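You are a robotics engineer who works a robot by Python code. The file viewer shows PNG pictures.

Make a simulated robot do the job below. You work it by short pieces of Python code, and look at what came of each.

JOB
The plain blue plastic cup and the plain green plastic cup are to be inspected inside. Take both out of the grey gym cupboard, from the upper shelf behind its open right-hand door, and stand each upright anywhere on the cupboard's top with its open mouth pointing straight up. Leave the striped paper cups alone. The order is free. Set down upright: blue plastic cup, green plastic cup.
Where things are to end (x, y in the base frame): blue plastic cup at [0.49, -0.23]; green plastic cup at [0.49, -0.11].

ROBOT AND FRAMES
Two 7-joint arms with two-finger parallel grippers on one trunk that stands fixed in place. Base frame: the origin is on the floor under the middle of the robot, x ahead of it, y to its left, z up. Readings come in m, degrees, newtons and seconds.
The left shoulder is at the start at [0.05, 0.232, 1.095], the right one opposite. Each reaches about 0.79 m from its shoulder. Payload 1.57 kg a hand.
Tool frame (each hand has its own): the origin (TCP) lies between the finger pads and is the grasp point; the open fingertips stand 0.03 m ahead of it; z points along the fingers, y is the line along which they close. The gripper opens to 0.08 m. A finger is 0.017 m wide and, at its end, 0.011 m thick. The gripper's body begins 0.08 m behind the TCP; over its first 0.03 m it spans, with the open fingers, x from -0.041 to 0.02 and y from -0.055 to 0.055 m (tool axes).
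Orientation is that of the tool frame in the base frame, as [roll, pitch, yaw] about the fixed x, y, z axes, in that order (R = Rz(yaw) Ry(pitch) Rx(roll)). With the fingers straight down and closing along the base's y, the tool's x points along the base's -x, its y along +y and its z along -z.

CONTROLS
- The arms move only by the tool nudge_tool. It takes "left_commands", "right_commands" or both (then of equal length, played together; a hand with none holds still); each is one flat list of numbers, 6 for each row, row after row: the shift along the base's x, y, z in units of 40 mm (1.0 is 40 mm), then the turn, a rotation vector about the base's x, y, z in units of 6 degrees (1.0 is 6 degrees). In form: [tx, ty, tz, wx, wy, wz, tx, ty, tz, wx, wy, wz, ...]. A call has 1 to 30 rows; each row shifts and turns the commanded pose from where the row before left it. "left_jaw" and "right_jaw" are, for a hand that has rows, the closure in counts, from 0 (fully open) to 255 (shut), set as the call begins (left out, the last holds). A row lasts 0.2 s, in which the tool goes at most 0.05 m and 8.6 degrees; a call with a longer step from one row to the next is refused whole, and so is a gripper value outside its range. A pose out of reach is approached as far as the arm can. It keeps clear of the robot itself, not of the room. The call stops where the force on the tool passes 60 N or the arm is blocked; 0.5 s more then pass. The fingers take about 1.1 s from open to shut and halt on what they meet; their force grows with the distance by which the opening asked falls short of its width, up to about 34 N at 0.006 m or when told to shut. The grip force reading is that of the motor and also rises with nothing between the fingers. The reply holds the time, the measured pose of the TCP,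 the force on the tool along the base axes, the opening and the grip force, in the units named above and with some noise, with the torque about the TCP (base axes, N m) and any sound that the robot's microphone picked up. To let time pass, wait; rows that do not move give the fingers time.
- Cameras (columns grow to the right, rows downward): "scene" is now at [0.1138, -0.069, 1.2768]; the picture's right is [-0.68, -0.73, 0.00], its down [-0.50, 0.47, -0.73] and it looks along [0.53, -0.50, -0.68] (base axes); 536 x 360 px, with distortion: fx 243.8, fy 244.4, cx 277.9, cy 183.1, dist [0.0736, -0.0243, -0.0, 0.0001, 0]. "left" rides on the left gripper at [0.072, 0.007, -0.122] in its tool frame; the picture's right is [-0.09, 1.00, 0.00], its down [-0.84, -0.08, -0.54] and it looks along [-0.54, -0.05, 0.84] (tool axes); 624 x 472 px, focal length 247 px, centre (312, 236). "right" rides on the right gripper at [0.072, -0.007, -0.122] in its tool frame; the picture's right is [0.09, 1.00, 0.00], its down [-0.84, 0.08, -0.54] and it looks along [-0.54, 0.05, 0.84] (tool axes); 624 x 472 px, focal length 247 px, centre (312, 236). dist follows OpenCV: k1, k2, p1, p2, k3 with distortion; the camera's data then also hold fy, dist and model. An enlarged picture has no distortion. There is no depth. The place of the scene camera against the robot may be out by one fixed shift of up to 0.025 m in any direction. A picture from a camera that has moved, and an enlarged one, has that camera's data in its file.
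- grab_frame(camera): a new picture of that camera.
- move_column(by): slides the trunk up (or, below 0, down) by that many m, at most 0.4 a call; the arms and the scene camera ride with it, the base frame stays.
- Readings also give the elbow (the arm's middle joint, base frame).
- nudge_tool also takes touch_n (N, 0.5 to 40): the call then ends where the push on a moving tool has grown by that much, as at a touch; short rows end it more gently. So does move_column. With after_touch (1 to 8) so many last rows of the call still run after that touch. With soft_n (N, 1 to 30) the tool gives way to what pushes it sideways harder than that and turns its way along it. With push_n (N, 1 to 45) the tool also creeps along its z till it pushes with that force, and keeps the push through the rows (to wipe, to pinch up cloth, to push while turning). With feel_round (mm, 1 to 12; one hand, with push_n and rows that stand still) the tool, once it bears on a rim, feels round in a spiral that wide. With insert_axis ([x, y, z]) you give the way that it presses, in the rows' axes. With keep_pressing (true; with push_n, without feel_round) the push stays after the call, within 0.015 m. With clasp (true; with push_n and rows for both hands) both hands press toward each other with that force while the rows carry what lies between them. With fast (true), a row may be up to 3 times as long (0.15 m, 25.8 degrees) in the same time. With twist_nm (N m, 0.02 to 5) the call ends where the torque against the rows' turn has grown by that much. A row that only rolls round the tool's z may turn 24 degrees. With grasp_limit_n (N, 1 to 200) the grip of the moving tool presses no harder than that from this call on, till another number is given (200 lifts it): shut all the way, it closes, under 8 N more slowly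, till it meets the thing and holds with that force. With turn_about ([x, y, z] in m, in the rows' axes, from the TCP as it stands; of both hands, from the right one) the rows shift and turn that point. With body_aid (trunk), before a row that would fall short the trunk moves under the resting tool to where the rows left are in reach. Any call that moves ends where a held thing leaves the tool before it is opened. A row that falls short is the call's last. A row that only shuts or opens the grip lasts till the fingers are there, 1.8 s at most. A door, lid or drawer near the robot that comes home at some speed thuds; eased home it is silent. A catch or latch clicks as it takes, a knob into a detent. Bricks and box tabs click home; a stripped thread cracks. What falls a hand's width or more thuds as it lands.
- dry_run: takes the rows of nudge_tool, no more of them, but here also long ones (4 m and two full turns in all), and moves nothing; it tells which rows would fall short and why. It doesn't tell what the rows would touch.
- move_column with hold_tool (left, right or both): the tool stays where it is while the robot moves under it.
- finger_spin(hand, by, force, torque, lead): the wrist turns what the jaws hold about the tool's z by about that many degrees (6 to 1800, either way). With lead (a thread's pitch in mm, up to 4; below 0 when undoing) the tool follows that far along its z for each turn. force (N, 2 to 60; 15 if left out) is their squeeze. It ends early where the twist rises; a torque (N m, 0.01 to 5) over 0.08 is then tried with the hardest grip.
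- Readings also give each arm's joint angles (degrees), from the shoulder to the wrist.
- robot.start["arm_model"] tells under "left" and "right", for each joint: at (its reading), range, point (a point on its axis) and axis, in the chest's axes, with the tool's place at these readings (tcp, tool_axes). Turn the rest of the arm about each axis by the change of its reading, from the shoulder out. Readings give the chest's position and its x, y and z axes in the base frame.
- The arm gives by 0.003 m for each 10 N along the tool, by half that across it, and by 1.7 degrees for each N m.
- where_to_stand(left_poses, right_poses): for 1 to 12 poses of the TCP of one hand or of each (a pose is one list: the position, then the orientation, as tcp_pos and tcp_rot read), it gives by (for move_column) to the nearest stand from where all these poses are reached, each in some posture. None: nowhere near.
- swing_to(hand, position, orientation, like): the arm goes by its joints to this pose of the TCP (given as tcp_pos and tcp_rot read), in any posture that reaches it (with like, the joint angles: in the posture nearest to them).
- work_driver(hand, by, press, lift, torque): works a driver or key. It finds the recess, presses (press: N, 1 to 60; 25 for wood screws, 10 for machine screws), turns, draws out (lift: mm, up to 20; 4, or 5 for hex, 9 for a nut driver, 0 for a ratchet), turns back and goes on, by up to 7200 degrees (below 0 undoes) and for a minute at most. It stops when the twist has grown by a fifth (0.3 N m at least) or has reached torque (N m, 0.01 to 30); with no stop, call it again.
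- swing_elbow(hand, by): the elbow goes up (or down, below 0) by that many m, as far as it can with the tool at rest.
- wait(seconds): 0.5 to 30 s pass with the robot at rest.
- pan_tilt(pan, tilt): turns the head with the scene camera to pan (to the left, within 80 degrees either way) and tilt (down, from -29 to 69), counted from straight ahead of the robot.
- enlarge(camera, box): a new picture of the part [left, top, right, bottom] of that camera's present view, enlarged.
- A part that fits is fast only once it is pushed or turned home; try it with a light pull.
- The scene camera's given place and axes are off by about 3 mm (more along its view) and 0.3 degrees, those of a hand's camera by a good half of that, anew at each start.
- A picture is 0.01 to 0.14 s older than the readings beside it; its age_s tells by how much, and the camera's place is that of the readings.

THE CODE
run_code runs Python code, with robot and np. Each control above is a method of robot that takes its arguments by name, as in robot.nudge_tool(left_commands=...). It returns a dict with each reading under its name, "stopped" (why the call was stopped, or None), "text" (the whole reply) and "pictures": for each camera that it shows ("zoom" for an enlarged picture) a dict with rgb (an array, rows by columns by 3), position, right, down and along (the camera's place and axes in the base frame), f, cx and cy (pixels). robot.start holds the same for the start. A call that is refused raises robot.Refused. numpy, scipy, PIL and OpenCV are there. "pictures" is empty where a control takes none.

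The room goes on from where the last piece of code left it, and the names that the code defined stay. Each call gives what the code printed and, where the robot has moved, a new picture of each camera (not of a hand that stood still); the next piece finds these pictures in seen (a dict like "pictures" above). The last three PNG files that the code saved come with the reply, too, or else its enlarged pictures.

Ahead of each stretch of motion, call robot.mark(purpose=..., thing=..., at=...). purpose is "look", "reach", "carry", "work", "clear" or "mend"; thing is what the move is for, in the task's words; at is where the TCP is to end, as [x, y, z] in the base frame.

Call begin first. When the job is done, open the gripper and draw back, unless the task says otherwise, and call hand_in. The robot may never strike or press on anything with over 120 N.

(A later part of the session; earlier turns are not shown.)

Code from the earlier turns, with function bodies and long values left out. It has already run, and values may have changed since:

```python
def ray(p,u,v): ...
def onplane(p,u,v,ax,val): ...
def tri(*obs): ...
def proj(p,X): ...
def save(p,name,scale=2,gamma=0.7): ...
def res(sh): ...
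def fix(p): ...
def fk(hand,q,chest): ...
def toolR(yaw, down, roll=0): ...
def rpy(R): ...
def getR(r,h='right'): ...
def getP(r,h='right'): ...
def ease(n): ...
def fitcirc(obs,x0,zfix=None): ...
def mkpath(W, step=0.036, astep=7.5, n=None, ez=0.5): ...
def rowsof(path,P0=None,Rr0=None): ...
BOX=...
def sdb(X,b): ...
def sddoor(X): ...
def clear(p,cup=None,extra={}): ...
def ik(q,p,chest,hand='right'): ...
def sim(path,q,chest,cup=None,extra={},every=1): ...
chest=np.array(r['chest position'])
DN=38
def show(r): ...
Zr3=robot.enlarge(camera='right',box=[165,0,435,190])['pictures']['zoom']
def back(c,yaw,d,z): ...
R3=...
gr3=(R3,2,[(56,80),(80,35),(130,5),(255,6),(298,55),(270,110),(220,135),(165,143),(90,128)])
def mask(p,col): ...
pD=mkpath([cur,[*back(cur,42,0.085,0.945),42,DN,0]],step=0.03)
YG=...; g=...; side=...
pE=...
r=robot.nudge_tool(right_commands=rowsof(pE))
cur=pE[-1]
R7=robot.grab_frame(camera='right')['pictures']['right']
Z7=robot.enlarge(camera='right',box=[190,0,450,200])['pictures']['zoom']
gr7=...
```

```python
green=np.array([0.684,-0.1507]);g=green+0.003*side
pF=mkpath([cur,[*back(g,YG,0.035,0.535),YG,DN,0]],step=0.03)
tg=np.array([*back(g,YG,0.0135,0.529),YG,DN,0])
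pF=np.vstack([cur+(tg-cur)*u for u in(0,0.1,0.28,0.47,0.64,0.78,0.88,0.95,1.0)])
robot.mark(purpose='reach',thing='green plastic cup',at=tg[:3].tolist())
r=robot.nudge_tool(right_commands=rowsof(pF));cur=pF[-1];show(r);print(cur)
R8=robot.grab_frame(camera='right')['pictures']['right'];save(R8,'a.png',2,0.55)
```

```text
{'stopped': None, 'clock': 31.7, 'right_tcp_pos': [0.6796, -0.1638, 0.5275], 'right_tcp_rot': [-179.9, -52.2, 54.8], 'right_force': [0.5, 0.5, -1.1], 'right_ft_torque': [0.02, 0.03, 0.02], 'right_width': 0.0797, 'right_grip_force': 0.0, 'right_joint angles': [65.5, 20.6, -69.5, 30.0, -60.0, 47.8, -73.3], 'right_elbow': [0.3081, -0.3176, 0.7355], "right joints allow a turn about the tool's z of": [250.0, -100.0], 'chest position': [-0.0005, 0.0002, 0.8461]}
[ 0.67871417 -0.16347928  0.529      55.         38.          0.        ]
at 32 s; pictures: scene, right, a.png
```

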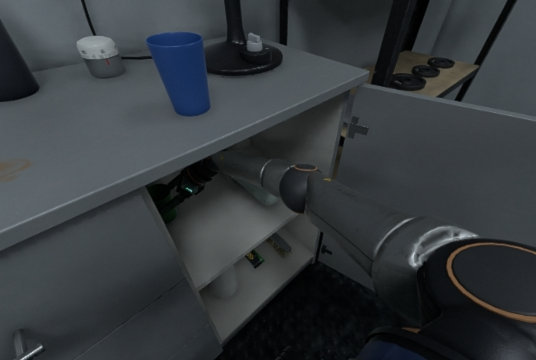

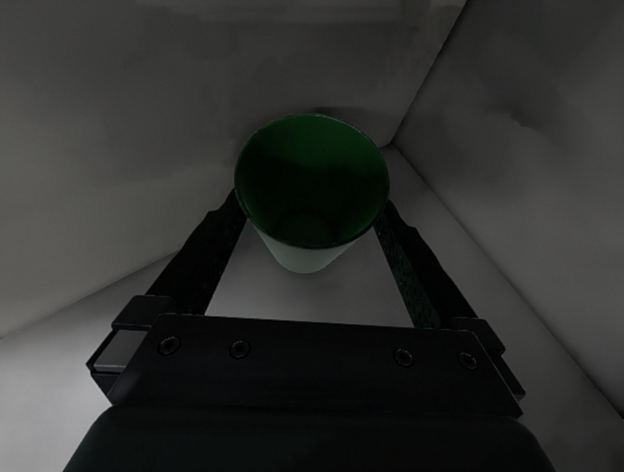

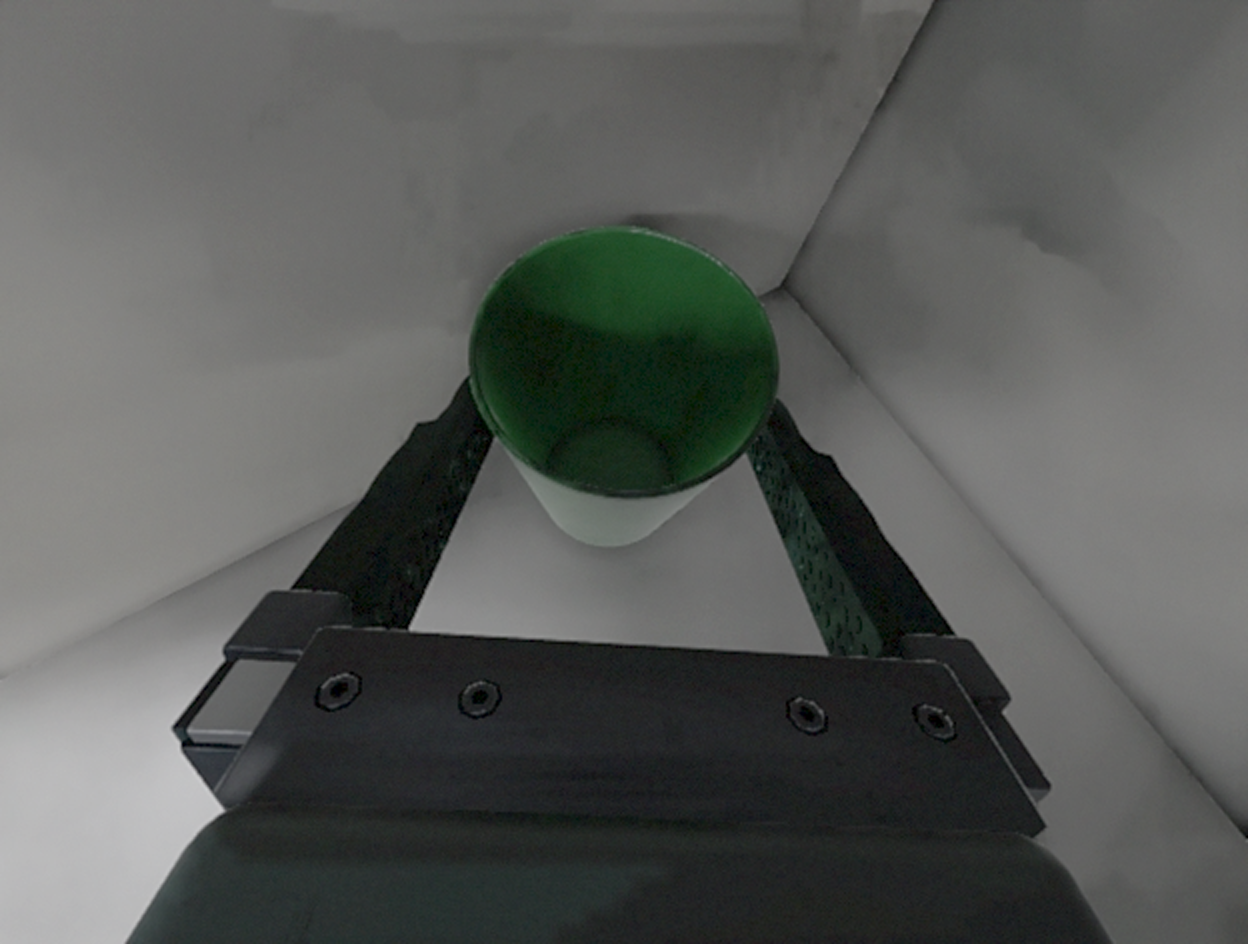

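```python
r=robot.nudge_tool(right_commands=[0]*6,right_jaw=255,grasp_limit_n=12);show(r)
R9=robot.grab_frame(camera='right')['pictures']['right'];save(R9,'a.png',2,0.55)
zg=getP(r)[2];zplace=0.9141+(zg-0.5231)
YP=12;fin=back([0.49,-0.11],YP,0.0132,zplace+0.012)
pG=mkpath([cur,[0.658,-0.188,0.556,YG,DN,0],[0.42,-0.255,0.58,YG,DN,0],[0.293,-0.26,0.69,56,DN,0],[0.292,-0.20,0.885,45,DN,0],[0.375,-0.14,0.968,26,DN,0],[*fin,YP,DN,0]],step=0.038)
ex={'blue':([0.454,-0.267,0.85],[0.527,-0.194,0.953])}
print(len(pG));sim(pG,r['right_joint angles'],chest,cup=0.0168,extra=ex)
print(robot.dry_run(right_commands=rowsof(pG)+[0,0,-0.4,0,0,0])['text'])
```

```text
{'stopped': None, 'clock': 33.2, 'right_tcp_pos': [0.6789, -0.1647, 0.5291], 'right_tcp_rot': [180.0, -52.2, 54.8], 'right_force': [-0.1, 0.3, 0.1], 'right_mean force': [0.09, 0.3, 0.07], 'right_ft_torque': [0.02, -0.01, 0.03], 'right_width': 0.0682, 'right_grip_force': 10.1, 'right_joint angles': [65.5, 20.8, -69.5, 30.2, -60.1, 47.7, -73.2], 'right_elbow': [0.3083, -0.3206, 0.7379], "right joints allow a turn about the tool's z of": [250.0, -100.0], 'chest position': [-0.0005, 0.0002, 0.8461]}
28
0 [ 0.679 -0.163  0.529] [55. 38.  0.] [ 66.  21. -70.  30. -60.  48. -73.] e0.000 el [ 0.31 -0.32  0.73] wr [ 0.58 -0.3   0.66] (-0.013, 'cup', 'shelf')
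1 [ 0.673 -0.172  0.539] [55. 38.  0.] [ 66.  25. -71.  37. -61.  47. -70.] e0.000 el [ 0.3  -0.34  0.74] wr [ 0.58 -0.31  0.67] (-0.003, 'cup', 'shelf')
2 [ 0.657 -0.189  0.556] [55. 38.  0.] [ 65.  33. -72.  49. -62.  46. -64.] e0.000 el [ 0.29 -0.37  0.74] wr [ 0.56 -0.32  0.69] (0.014, 'cup', 'shelf')
3 [ 0.625 -0.205  0.563] [55. 38.  0.] [ 64.  42. -73.  62. -64.  43. -59.] e0.000 el [ 0.26 -0.41  0.75] wr [ 0.53 -0.34  0.69] (0.021, 'cup', 'shelf')
4 [ 0.591 -0.219  0.566] [55. 38.  0.] [ 62.  50. -74.  74. -64.  40. -55.] e0.000 el [ 0.23 -0.44  0.75] wr [ 0.5  -0.35  0.7 ] (0.024, 'cup', 'shelf')
5 [ 0.557 -0.23   0.568] [55. 38.  0.] [ 60.  57. -74.  84. -65.  37. -53.] e0.000 el [ 0.2  -0.47  0.76] wr [ 0.46 -0.37  0.7 ] (0.026, 'cup', 'shelf')
6 [ 0.521 -0.239  0.57 ] [55. 38.  0.] [ 57.  64. -75.  93. -65.  34. -51.] e0.000 el [ 0.17 -0.49  0.77] wr [ 0.43 -0.37  0.7 ] (0.028, 'cup', 'shelf')
7 [ 0.486 -0.246  0.572] [55. 38.  0.] [ 55.  71. -75. 101. -65.  31. -51.] e0.000 el [ 0.15 -0.5   0.78] wr [ 0.39 -0.38  0.7 ] (0.03, 'cup', 'shelf')
8 [ 0.45  -0.252  0.575] [55. 38.  0.] [ 52.  78. -75. 109. -64.  28. -52.] e0.000 el [ 0.12 -0.51  0.8 ] wr [ 0.35 -0.39  0.7 ] (0.033, 'cup', 'shelf')
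9 [ 0.414 -0.255  0.581] [55. 38.  0.] [ 50.  85. -76. 116. -63.  25. -53.] e0.000 el [ 0.09 -0.52  0.82] wr [ 0.32 -0.39  0.71] (0.039, 'cup', 'shelf')
10 [ 0.38  -0.257  0.595] [55. 38.  0.] [ 49.  92. -76. 123. -60.  23. -55.] e0.000 el [ 0.06 -0.53  0.84] wr [ 0.29 -0.39  0.72] (0.046, 'cam', 'top')
11 [ 0.349 -0.258  0.615] [55. 38.  0.] [ 50.  99. -77. 130. -56.  22. -58.] e0.000 el [ 0.03 -0.52  0.87] wr [ 0.26 -0.39  0.74] (0.054, 'cam', 'top')
12 [ 0.322 -0.259  0.638] [56. 38.  0.] [ 52. 107. -78. 136. -51.  24. -62.] e0.000 el [ 0.   -0.52  0.89] wr [ 0.23 -0.4   0.77] (0.07, 'cam', 'top')
13 [ 0.3   -0.26   0.667] [56. 38.  0.] [ 55. 114. -77. 140. -46.  28. -64.] e0.000 el [-0.03 -0.51  0.91] wr [ 0.21 -0.4   0.8 ] (0.089, 'cam', 'top')
14 [ 0.293 -0.259  0.702] [56. 38.  0.] [ 58. 119. -71. 143. -43.  33. -60.] e0.000 el [-0.05 -0.5   0.92] wr [ 0.2  -0.4   0.83] (0.085, 'body', 'top')
15 [ 0.293 -0.253  0.738] [55. 38.  0.] [ 60. 121. -62. 144. -41.  37. -52.] e0.000 el [-0.06 -0.49  0.92] wr [ 0.2  -0.39  0.87] (0.064, 'cup', 'top')
16 [ 0.292 -0.244  0.774] [53. 38.  0.] [ 60. 122. -52. 144. -39.  40. -44.] e0.009 el [-0.07 -0.49  0.93] wr [ 0.2  -0.38  0.9 ] (0.049, 'cup', 'top')
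17 [ 0.292 -0.232  0.808] [51. 38.  0.] [ 59. 122. -41. 144. -37.  42. -34.] e0.010 el [-0.07 -0.49  0.93] wr [ 0.19 -0.37  0.94] (0.039, 'finger', 'top')
18 [ 0.292 -0.219  0.842] [49. 38.  0.] [ 56. 122. -27. 144. -35.  44. -23.] e0.002 el [-0.06 -0.48  0.94] wr [ 0.18 -0.34  0.97] (0.038, 'finger', 'top')
19 [ 0.292 -0.204  0.876] [46. 38.  0.] [ 50. 123. -13. 142. -34.  45. -13.] e0.000 el [-0.06 -0.48  0.96] wr [ 0.18 -0.32  1.01] (0.04, 'finger', 'top')
20 [ 0.298 -0.188  0.908] [42. 38.  0.] [ 41. 127.   2. 139. -32.  44.  -5.] e0.000 el [-0.05 -0.47  0.99] wr [ 0.18 -0.3   1.04] (0.044, 'cup', 'top')
21 [ 0.317 -0.172  0.934] [37. 38.  0.] [ 32. 134.  13. 135. -29.  41.   1.] e0.000 el [-0.04 -0.44  1.03] wr [ 0.19 -0.27  1.06] (0.034, 'cup', 'top')
22 [ 0.342 -0.157  0.956] [32. 38.  0.] [ 25. 142.  19. 129. -27.  38.   6.] e0.000 el [-0.03 -0.41  1.07] wr [ 0.2  -0.24  1.08] (0.032, 'cup', 'top')
23 [ 0.372 -0.141  0.968] [27. 38.  0.] [ 18. 147.  25. 124. -32.  36.  17.] e0.008 el [-0.01 -0.38  1.09] wr [ 0.22 -0.22  1.1 ] (0.035, 'cup', 'top')
24 [ 0.406 -0.129  0.965] [21. 38.  0.] [  8. 147.  32. 120. -47.  37.  34.] e0.019 el [ 0.03 -0.38  1.1 ] wr [ 0.25 -0.2   1.1 ] (0.021, 'finger', 'blue')
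25 [ 0.44  -0.12   0.954] [16. 38.  0.] [ -3. 147.  40. 117. -63.  41.  50.] e0.019 el [ 0.08 -0.38  1.1 ] wr [ 0.28 -0.18  1.09] (0.019, 'finger', 'blue')
26 [ 0.465 -0.115  0.94 ] [13. 38.  0.] [-13. 147.  46. 114. -74.  45.  60.] e0.014 el [ 0.12 -0.38  1.09] wr [ 0.3  -0.16  1.07] (0.007, 'cup', 'top')
27 [ 0.477 -0.113  0.932] [12. 38.  0.] [-18. 147.  50. 113. -80.  48.  64.] e0.009 el [ 0.14 -0.38  1.08] wr [ 0.32 -0.15  1.06] (-0.001, 'cup', 'top')
right hand would fall short: row 16, 17, 18, 19, 20 (row 16: joint 4 at its end (1 is at the shoulder); short by 0.038 m and 2.0 degrees; another posture of the arm reaches the last pose; with body_aid the robot looks for a place from which the rows are in reach)
at 33 s; pictures: scene, right, a.png
```

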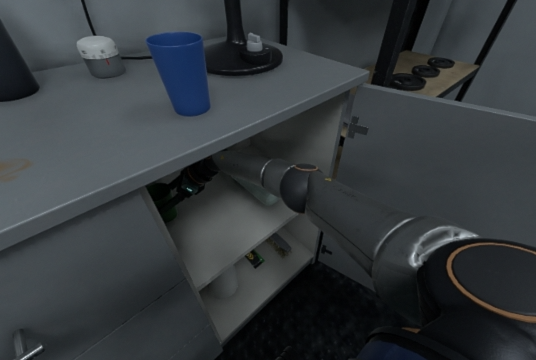

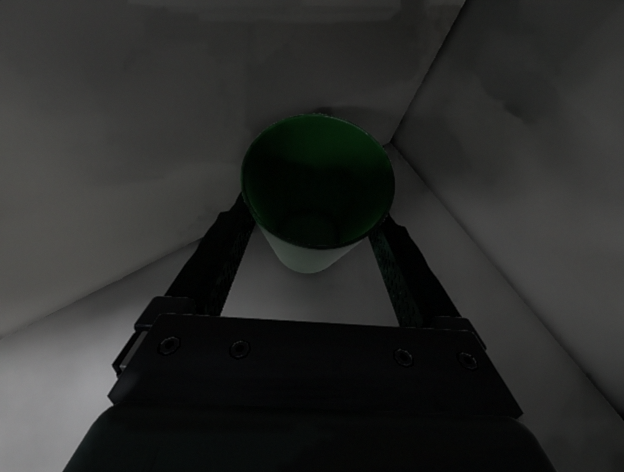

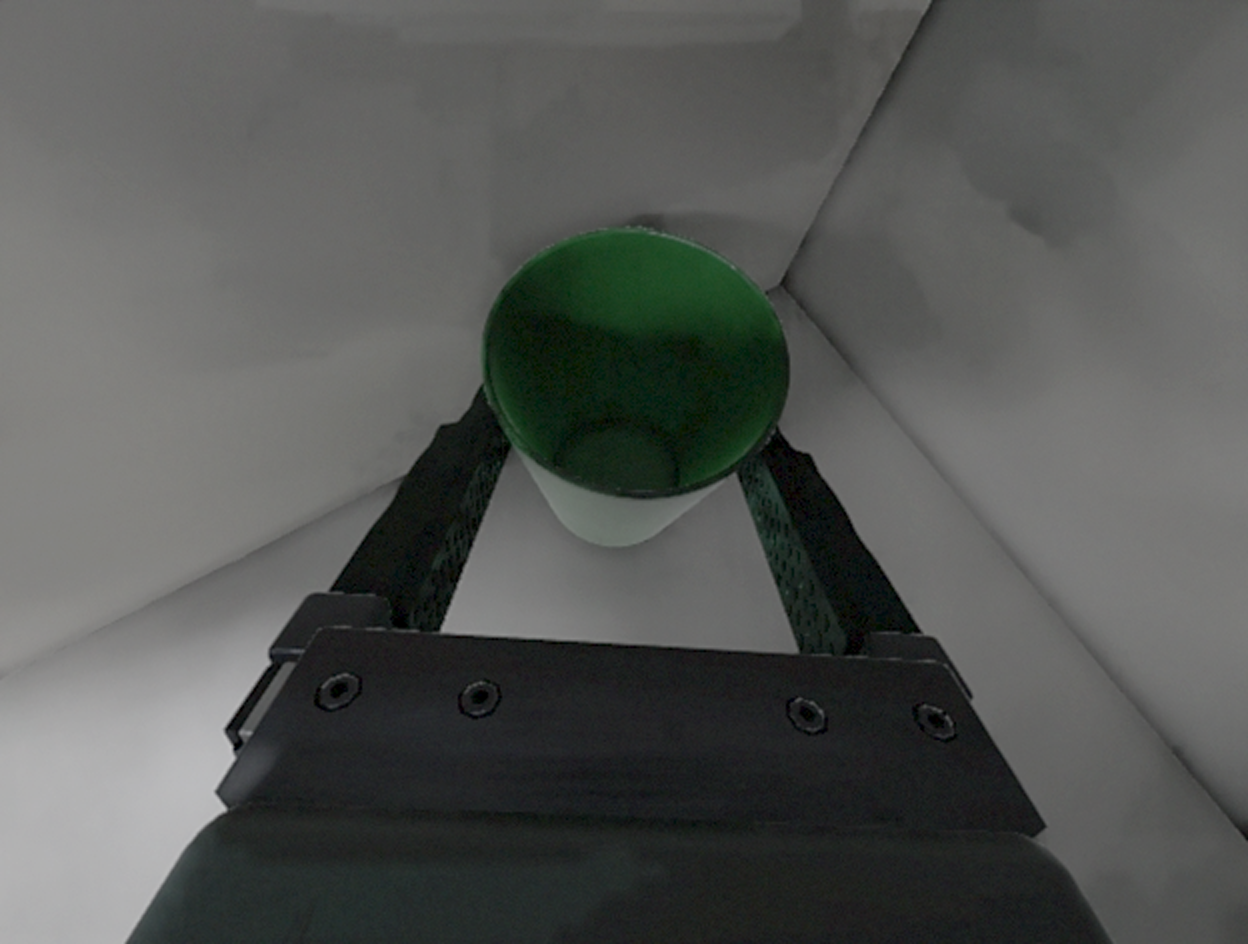

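```python
YP=14;fin=back([0.49,-0.11],YP,0.0132,zplace+0.012)
pG=mkpath([cur,[0.658,-0.188,0.558,YG,DN,0],[0.42,-0.265,0.582,YG,DN,0],[0.296,-0.28,0.69,59,DN,0],[0.294,-0.245,0.88,54,DN,0],[0.365,-0.14,0.968,28,DN,0],[*fin,YP,DN,0]],step=0.039)
print(len(pG));sim(pG,r['right_joint angles'],chest,cup=0.0168,extra=ex)
print(robot.dry_run(right_commands=rowsof(pG)+[0,0,-0.4,0,0,0])['text'])
```

```text
28
0 [ 0.679 -0.163  0.529] [55. 38.  0.] [ 66.  21. -70.  30. -60.  48. -73.] e0.000 el [ 0.31 -0.32  0.73] wr [ 0.58 -0.3   0.66] (-0.013, 'cup', 'shelf')
1 [ 0.673 -0.172  0.54 ] [55. 38.  0.] [ 66.  25. -71.  37. -61.  47. -69.] e0.000 el [ 0.3  -0.34  0.74] wr [ 0.58 -0.31  0.67] (-0.002, 'cup', 'shelf')
2 [ 0.657 -0.189  0.558] [55. 38.  0.] [ 66.  33. -72.  49. -62.  46. -64.] e0.000 el [ 0.29 -0.37  0.74] wr [ 0.56 -0.32  0.69] (0.016, 'cup', 'shelf')
3 [ 0.625 -0.207  0.565] [55. 38.  0.] [ 64.  42. -73.  63. -64.  43. -58.] e0.000 el [ 0.26 -0.41  0.75] wr [ 0.53 -0.34  0.69] (0.023, 'cup', 'shelf')
4 [ 0.591 -0.221  0.568] [55. 38.  0.] [ 62.  50. -74.  74. -64.  40. -55.] e0.000 el [ 0.23 -0.45  0.75] wr [ 0.5  -0.36  0.7 ] (0.026, 'cup', 'shelf')
5 [ 0.556 -0.233  0.57 ] [55. 38.  0.] [ 60.  58. -74.  84. -65.  37. -53.] e0.000 el [ 0.2  -0.47  0.76] wr [ 0.46 -0.37  0.7 ] (0.028, 'cup', 'shelf')
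6 [ 0.52  -0.243  0.572] [55. 38.  0.] [ 57.  65. -74.  93. -65.  34. -52.] e0.000 el [ 0.17 -0.49  0.77] wr [ 0.42 -0.38  0.7 ] (0.03, 'cup', 'shelf')
7 [ 0.484 -0.252  0.574] [55. 38.  0.] [ 54.  72. -74. 101. -64.  32. -52.] e0.000 el [ 0.14 -0.51  0.79] wr [ 0.39 -0.39  0.7 ] (0.032, 'cup', 'shelf')
8 [ 0.447 -0.26   0.578] [55. 38.  0.] [ 52.  79. -74. 108. -62.  29. -54.] e0.000 el [ 0.11 -0.52  0.8 ] wr [ 0.35 -0.4   0.71] (0.035, 'cup', 'shelf')
9 [ 0.411 -0.266  0.584] [55. 38.  0.] [ 49.  86. -75. 116. -58.  26. -58.] e0.000 el [ 0.08 -0.52  0.82] wr [ 0.32 -0.4   0.71] (0.043, 'cup', 'shelf')
10 [ 0.377 -0.271  0.599] [56. 38.  0.] [ 48.  94. -75. 122. -53.  25. -63.] e0.000 el [ 0.05 -0.53  0.85] wr [ 0.28 -0.41  0.73] (0.045, 'cam', 'top')
11 [ 0.346 -0.275  0.62 ] [57. 38.  0.] [ 49. 101. -76. 128. -46.  26. -69.] e0.000 el [ 0.02 -0.52  0.87] wr [ 0.26 -0.41  0.75] (0.054, 'cam', 'top')
12 [ 0.319 -0.278  0.645] [58. 38.  0.] [ 52. 109. -76. 133. -41.  30. -73.] e0.000 el [-0.01 -0.52  0.9 ] wr [ 0.23 -0.42  0.77] (0.07, 'cam', 'top')
13 [ 0.299 -0.28   0.676] [59. 38.  0.] [ 55. 116. -75. 136. -37.  35. -73.] e0.000 el [-0.04 -0.5   0.91] wr [ 0.21 -0.42  0.81] (0.087, 'cam', 'top')
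14 [ 0.295 -0.279  0.713] [59. 38.  0.] [ 57. 119. -68. 137. -35.  40. -68.] e0.000 el [-0.05 -0.5   0.92] wr [ 0.21 -0.42  0.84] (0.075, 'body', 'top')
15 [ 0.295 -0.275  0.75 ] [58. 38.  0.] [ 58. 122. -60. 138. -32.  45. -62.] e0.000 el [-0.06 -0.49  0.93] wr [ 0.21 -0.42  0.88] (0.056, 'cup', 'top')
16 [ 0.294 -0.269  0.787] [58. 38.  0.] [ 59. 123. -51. 137. -30.  48. -55.] e0.000 el [-0.07 -0.49  0.93] wr [ 0.21 -0.41  0.92] (0.046, 'cup', 'top')
17 [ 0.294 -0.262  0.824] [57. 38.  0.] [ 59. 123. -42. 136. -28.  52. -48.] e0.000 el [-0.07 -0.49  0.94] wr [ 0.2  -0.4   0.95] (0.034, 'finger', 'top')
18 [ 0.294 -0.252  0.86 ] [55. 38.  0.] [ 56. 122. -31. 135. -26.  54. -40.] e0.000 el [-0.07 -0.48  0.94] wr [ 0.2  -0.39  0.99] (0.034, 'finger', 'top')
19 [ 0.296 -0.237  0.894] [53. 38.  0.] [ 51. 123. -18. 133. -25.  54. -31.] e0.000 el [-0.06 -0.48  0.96] wr [ 0.2  -0.37  1.02] (0.042, 'finger', 'top')
20 [ 0.306 -0.213  0.921] [47. 38.  0.] [ 42. 126.  -4. 132. -24.  50. -21.] e0.000 el [-0.05 -0.47  0.99] wr [ 0.19 -0.34  1.05] (0.04, 'cup', 'top')
21 [ 0.321 -0.187  0.942] [41. 38.  0.] [ 33. 134.   8. 131. -22.  44. -12.] e0.000 el [-0.05 -0.44  1.03] wr [ 0.2  -0.3   1.07] (0.036, 'cup', 'top')
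22 [ 0.341 -0.161  0.96 ] [35. 38.  0.] [ 27. 144.  15. 128. -19.  38.  -4.] e0.000 el [-0.04 -0.4   1.07] wr [ 0.2  -0.25  1.09] (0.036, 'cup', 'top')
23 [ 0.368 -0.138  0.968] [27. 38.  0.] [ 19. 147.  24. 124. -29.  35.  13.] e0.015 el [-0.01 -0.38  1.09] wr [ 0.22 -0.22  1.1 ] (0.035, 'cup', 'top')
24 [ 0.403 -0.125  0.963] [22. 38.  0.] [  9. 147.  32. 121. -45.  36.  33.] e0.023 el [ 0.03 -0.38  1.1 ] wr [ 0.25 -0.2   1.09] (0.026, 'finger', 'blue')
25 [ 0.437 -0.117  0.952] [18. 38.  0.] [ -3. 147.  39. 117. -62.  39.  49.] e0.020 el [ 0.08 -0.38  1.1 ] wr [ 0.28 -0.18  1.08] (0.019, 'cup', 'top')
26 [ 0.464 -0.114  0.939] [15. 38.  0.] [-12. 147.  45. 115. -73.  43.  57.] e0.013 el [ 0.12 -0.38  1.09] wr [ 0.3  -0.17  1.07] (0.006, 'cup', 'top')
27 [ 0.477 -0.113  0.932] [14. 38.  0.] [-17. 147.  48. 113. -78.  46.  60.] e0.008 el [ 0.14 -0.38  1.09] wr [ 0.32 -0.16  1.06] (-0.001, 'cup', 'top')
every row is in reach
at 33 s; pictures: scene
```

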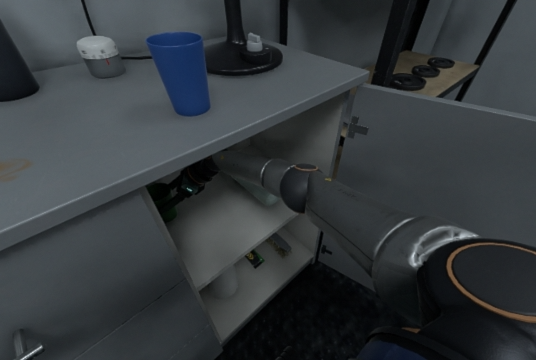

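```python
robot.mark(purpose='carry',thing='green plastic cup',at=[float(fin[0]),float(fin[1]),float(zplace)])
r=robot.nudge_tool(right_commands=rowsof(pG));cur=pG[-1];show(r);print(cur,zplace)
R10=robot.grab_frame(camera='right')['pictures']['right'];save(R10,'a.png',2,0.7)
```

```text
{'stopped': None, 'clock': 39.3, 'right_tcp_pos': [0.4774, -0.1166, 0.9321], 'right_tcp_rot': [-179.8, -51.7, 13.4], 'right_force': [0.0, -0.1, -0.3], 'right_ft_torque': [0.03, -0.01, -0.04], 'right_width': 0.0682, 'right_grip_force': 10.2, 'right_joint angles': [-18.2, 147.0, 49.9, 113.2, -79.2, 47.5, 61.1], 'right_elbow': [0.1418, -0.3799, 1.0851], "right joints allow a turn about the tool's z of": [110.0, -230.0], 'chest position': [0.0003, -0.0001, 0.8466]}
[ 0.4771921  -0.11319337  0.9321     14.         38.          0.        ] 0.9201
at 39 s; pictures: scene, right, a.png
```

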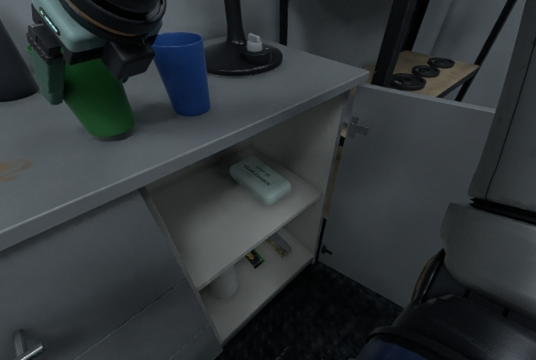

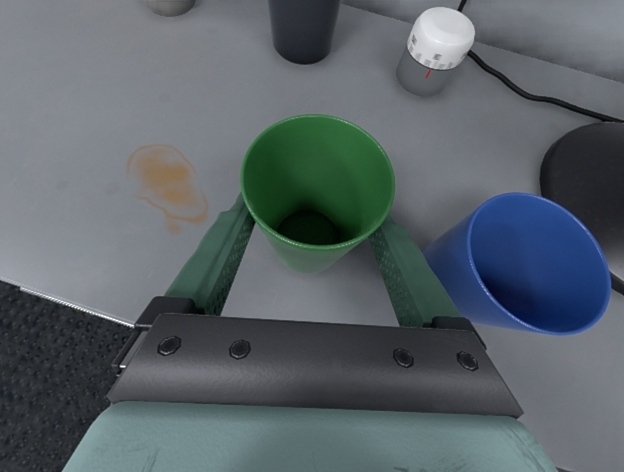

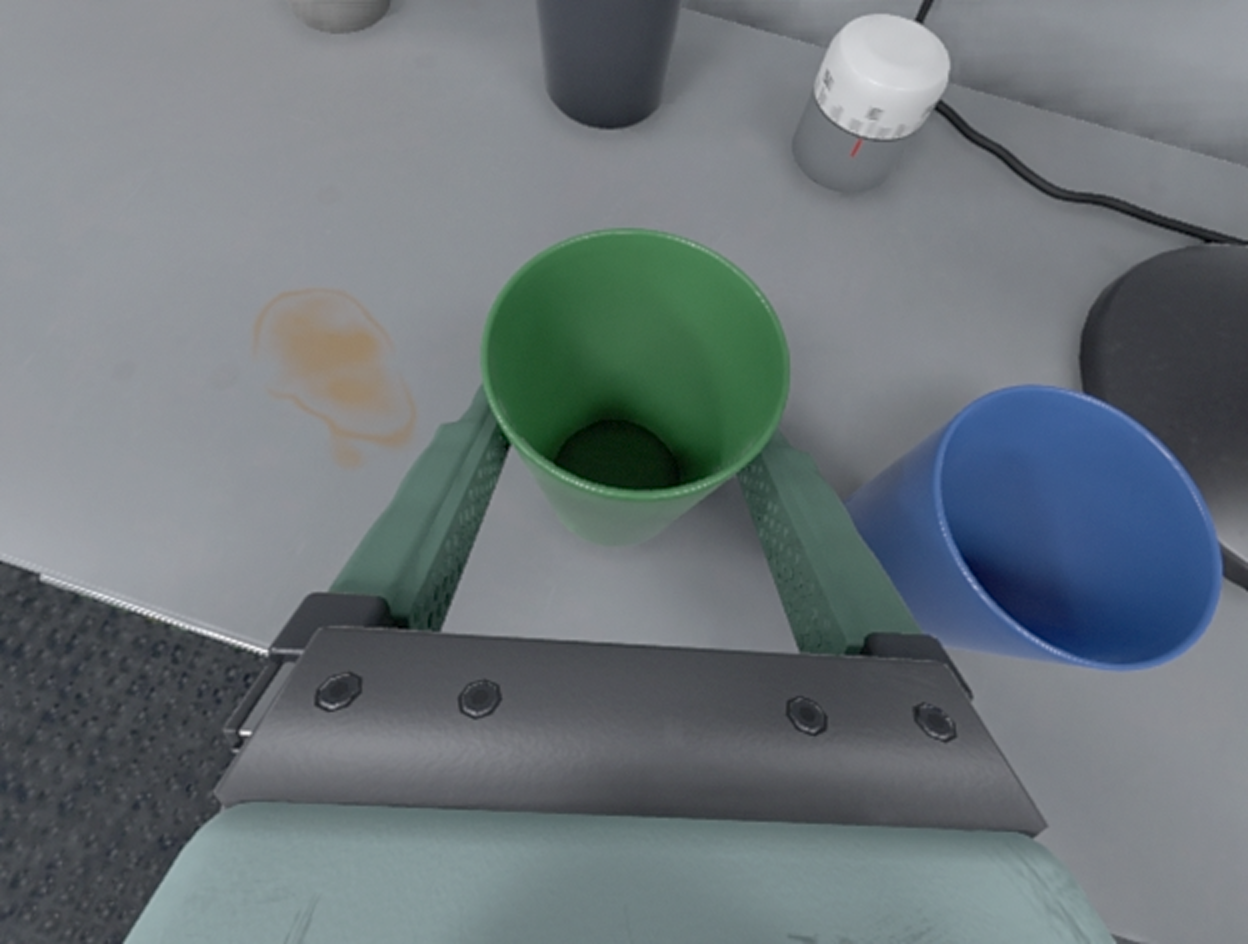

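```python
rows=[0,0.001/0.04,-0.004/0.04,0,0,0]*2+[0,0,-0.002/0.04,0,0,0]*5
r=robot.nudge_tool(right_commands=rows,touch_n=2.5);show(r)
cur=np.array([*getP(r),YP,DN,0])
pH=mkpath([cur,[*back(cur,YP,0.075,0.955),YP,DN,0],[0.355,-0.165,0.975,22,DN,0]],step=0.03)
sim(pH,r['right_joint angles'],chest,extra=ex)
print(robot.dry_run(right_commands=rowsof(pH))['text'])
```

```text
{'stopped': "stopped in row 7 (right hand): the force on the tool changed by as much as was asked; the commanded pose now lies on the row's line, as far along as the tool got", 'clock': 41.1, 'right_tcp_pos': [0.4777, -0.1122, 0.9199], 'right_tcp_rot': [-179.7, -51.9, 13.4], 'right_force': [0.0, -0.1, 0.0], 'right_ft_torque': [-0.01, -0.04, 0.0], 'right_width': 0.0682, 'right_grip_force': 10.4, 'right_joint angles': [-25.5, 143.5, 57.8, 114.9, -86.5, 53.4, 65.1], 'right_elbow': [0.1642, -0.393, 1.0635], "right joints allow a turn about the tool's z of": [100.0, -230.0], 'chest position': [0.0005, 0.0003, 0.8454]}
0 [ 0.478 -0.112  0.92 ] [14. 38.  0.] [-26. 143.  58. 115. -87.  53.  64.] e0.000 el [ 0.17 -0.39  1.06] wr [ 0.32 -0.15  1.05] (0.014, 'finger', 'blue')
1 [ 0.468 -0.113  0.925] [14. 38.  0.] [-24. 142.  58. 116. -86.  54.  64.] e0.000 el [ 0.16 -0.4   1.06] wr [ 0.31 -0.15  1.05] (0.016, 'finger', 'blue')
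2 [ 0.449 -0.116  0.935] [14. 38.  0.] [-21. 141.  60. 118. -83.  56.  64.] e0.000 el [ 0.15 -0.4   1.06] wr [ 0.29 -0.16  1.06] (0.017, 'finger', 'blue')
3 [ 0.425 -0.123  0.946] [14. 38.  0.] [-18. 138.  61. 121. -80.  59.  63.] e0.000 el [ 0.13 -0.41  1.06] wr [ 0.26 -0.16  1.08] (0.02, 'finger', 'blue')
4 [ 0.401 -0.132  0.957] [14. 38.  0.] [-14. 135.  62. 123. -77.  62.  62.] e0.000 el [ 0.11 -0.43  1.06] wr [ 0.24 -0.17  1.09] (0.022, 'finger', 'blue')
5 [ 0.379 -0.145  0.966] [17. 38.  0.] [-12. 130.  64. 124. -73.  65.  57.] e0.000 el [ 0.1  -0.45  1.04] wr [ 0.22 -0.19  1.1 ] (0.035, 'finger', 'blue')
6 [ 0.363 -0.158  0.972] [20. 38.  0.] [-10. 125.  65. 125. -69.  67.  51.] e0.000 el [ 0.09 -0.46  1.02] wr [ 0.21 -0.21  1.1 ] (0.048, 'finger', 'blue')
7 [ 0.355 -0.165  0.975] [22. 38.  0.] [-10. 122.  66. 126. -67.  68.  47.] e0.000 el [ 0.09 -0.47  1.01] wr [ 0.2  -0.23  1.1 ] (0.055, 'finger', 'blue')
every row is in reach
at 41 s; pictures: scene, right
```

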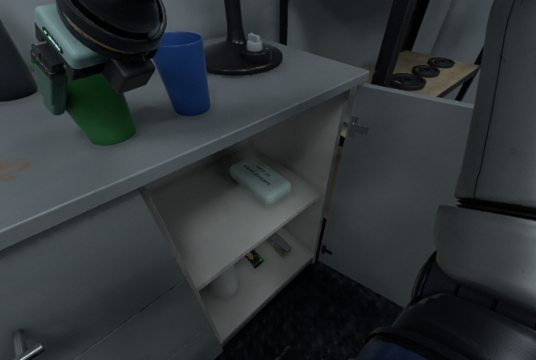

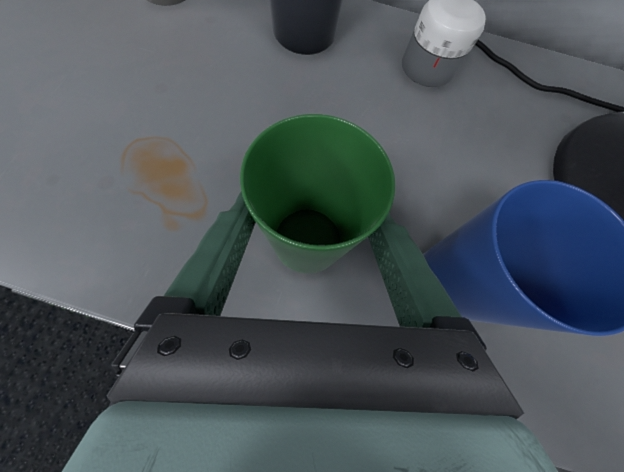

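```python
pH=mkpath([cur,[*back(cur,13.4,0.105,0.985),YP,DN,0]],step=0.03)
t=robot.dry_run(right_commands=rowsof(pH))['text'];print(t)
if 'every row' in t:
    robot.mark(purpose='clear',thing='green plastic cup',at=pH[-1][:3].tolist())
    r=robot.nudge_tool(right_commands=[0]*6,right_jaw=0);print(r['right_width'])
    if r['right_width']>0.078:
        r=robot.nudge_tool(right_commands=rowsof(pH));cur=pH[-1];show(r)
        R11=robot.grab_frame(camera='right')['pictures']['right'];save(R11,'a.png',2,0.7)
```

```text
every row is in reach
0.0799
{'stopped': None, 'clock': 43.4, 'right_tcp_pos': [0.3761, -0.1383, 0.9834], 'right_tcp_rot': [-179.8, -51.9, 13.4], 'right_force': [0.1, 0.6, 0.2], 'right_ft_torque': [0.02, -0.02, -0.05], 'right_width': 0.0799, 'right_grip_force': 0.1, 'right_joint angles': [-13.3, 133.2, 68.8, 121.3, -72.2, 69.5, 60.6], 'right_elbow': [0.1065, -0.4339, 1.0532], "right joints allow a turn about the tool's z of": [120.0, -230.0], 'chest position': [-0.0009, -0.0002, 0.8454]}
at 43 s; pictures: scene, right, a.png
```

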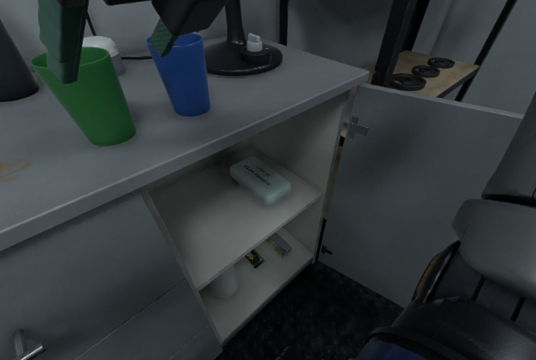

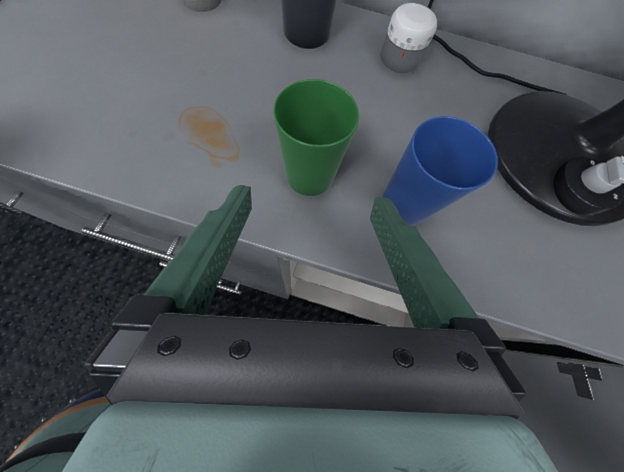

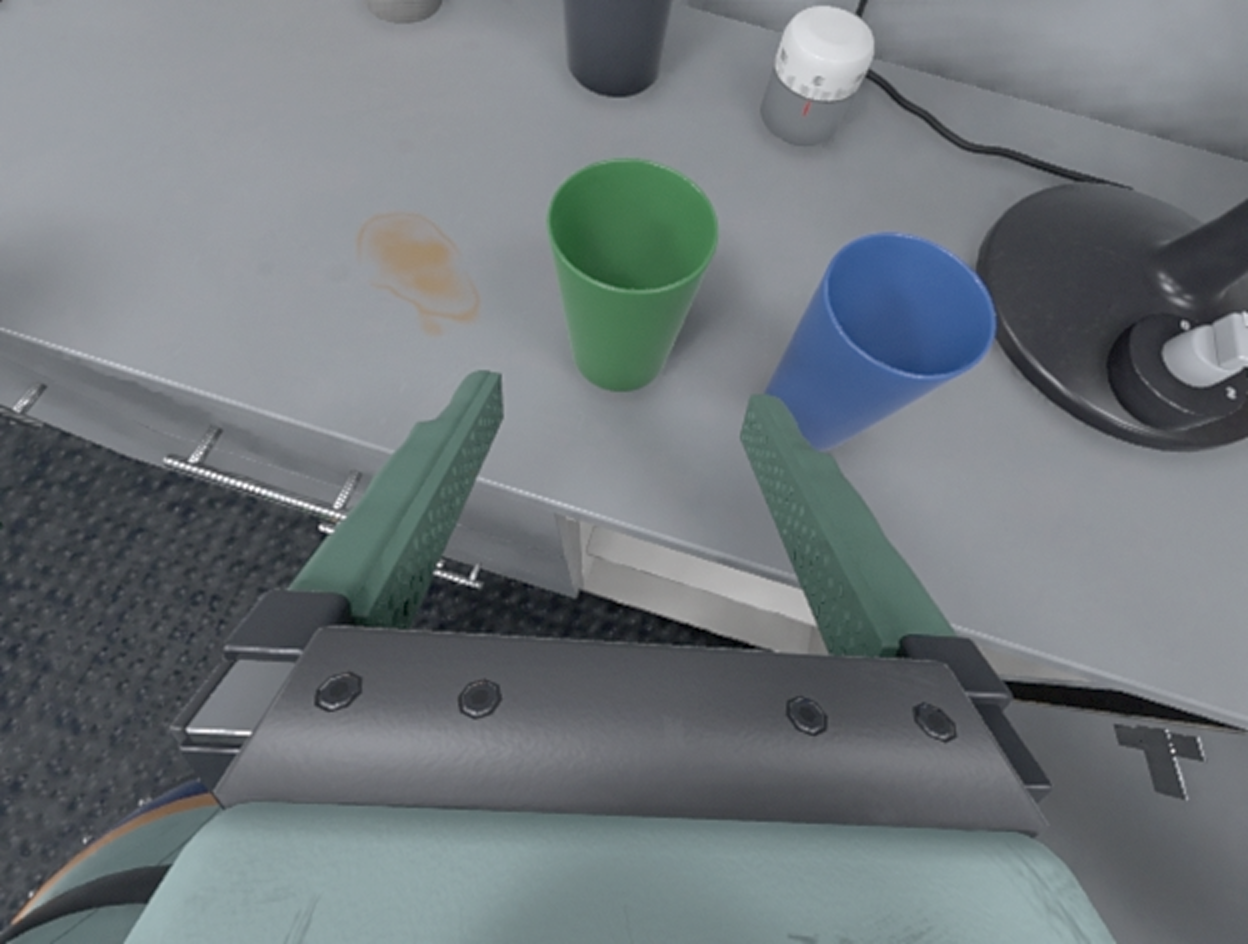

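```python
print('green',fitcirc([(R11,2,[(548,220),(570,178),(628,158),(690,181),(718,232),(695,276),(640,293),(580,273)])],[.49,-.11,.952,.036],0.952))
print('blue',fitcirc([(R11,2,[(826,285),(843,247),(890,233),(955,258),(995,320),(975,364),(925,379),(860,352)])],[.49,-.23,.952,.036],0.952))
```

```text
green (array([ 0.4889, -0.1098,  0.952 ,  0.0359]), 0.0006)
blue (array([ 0.4893, -0.2292,  0.952 ,  0.0359]), 0.0008)
at 43 s; pictures: none, as the robot has not moved
```

Request:
hand_in()

```text
Handed in.
```

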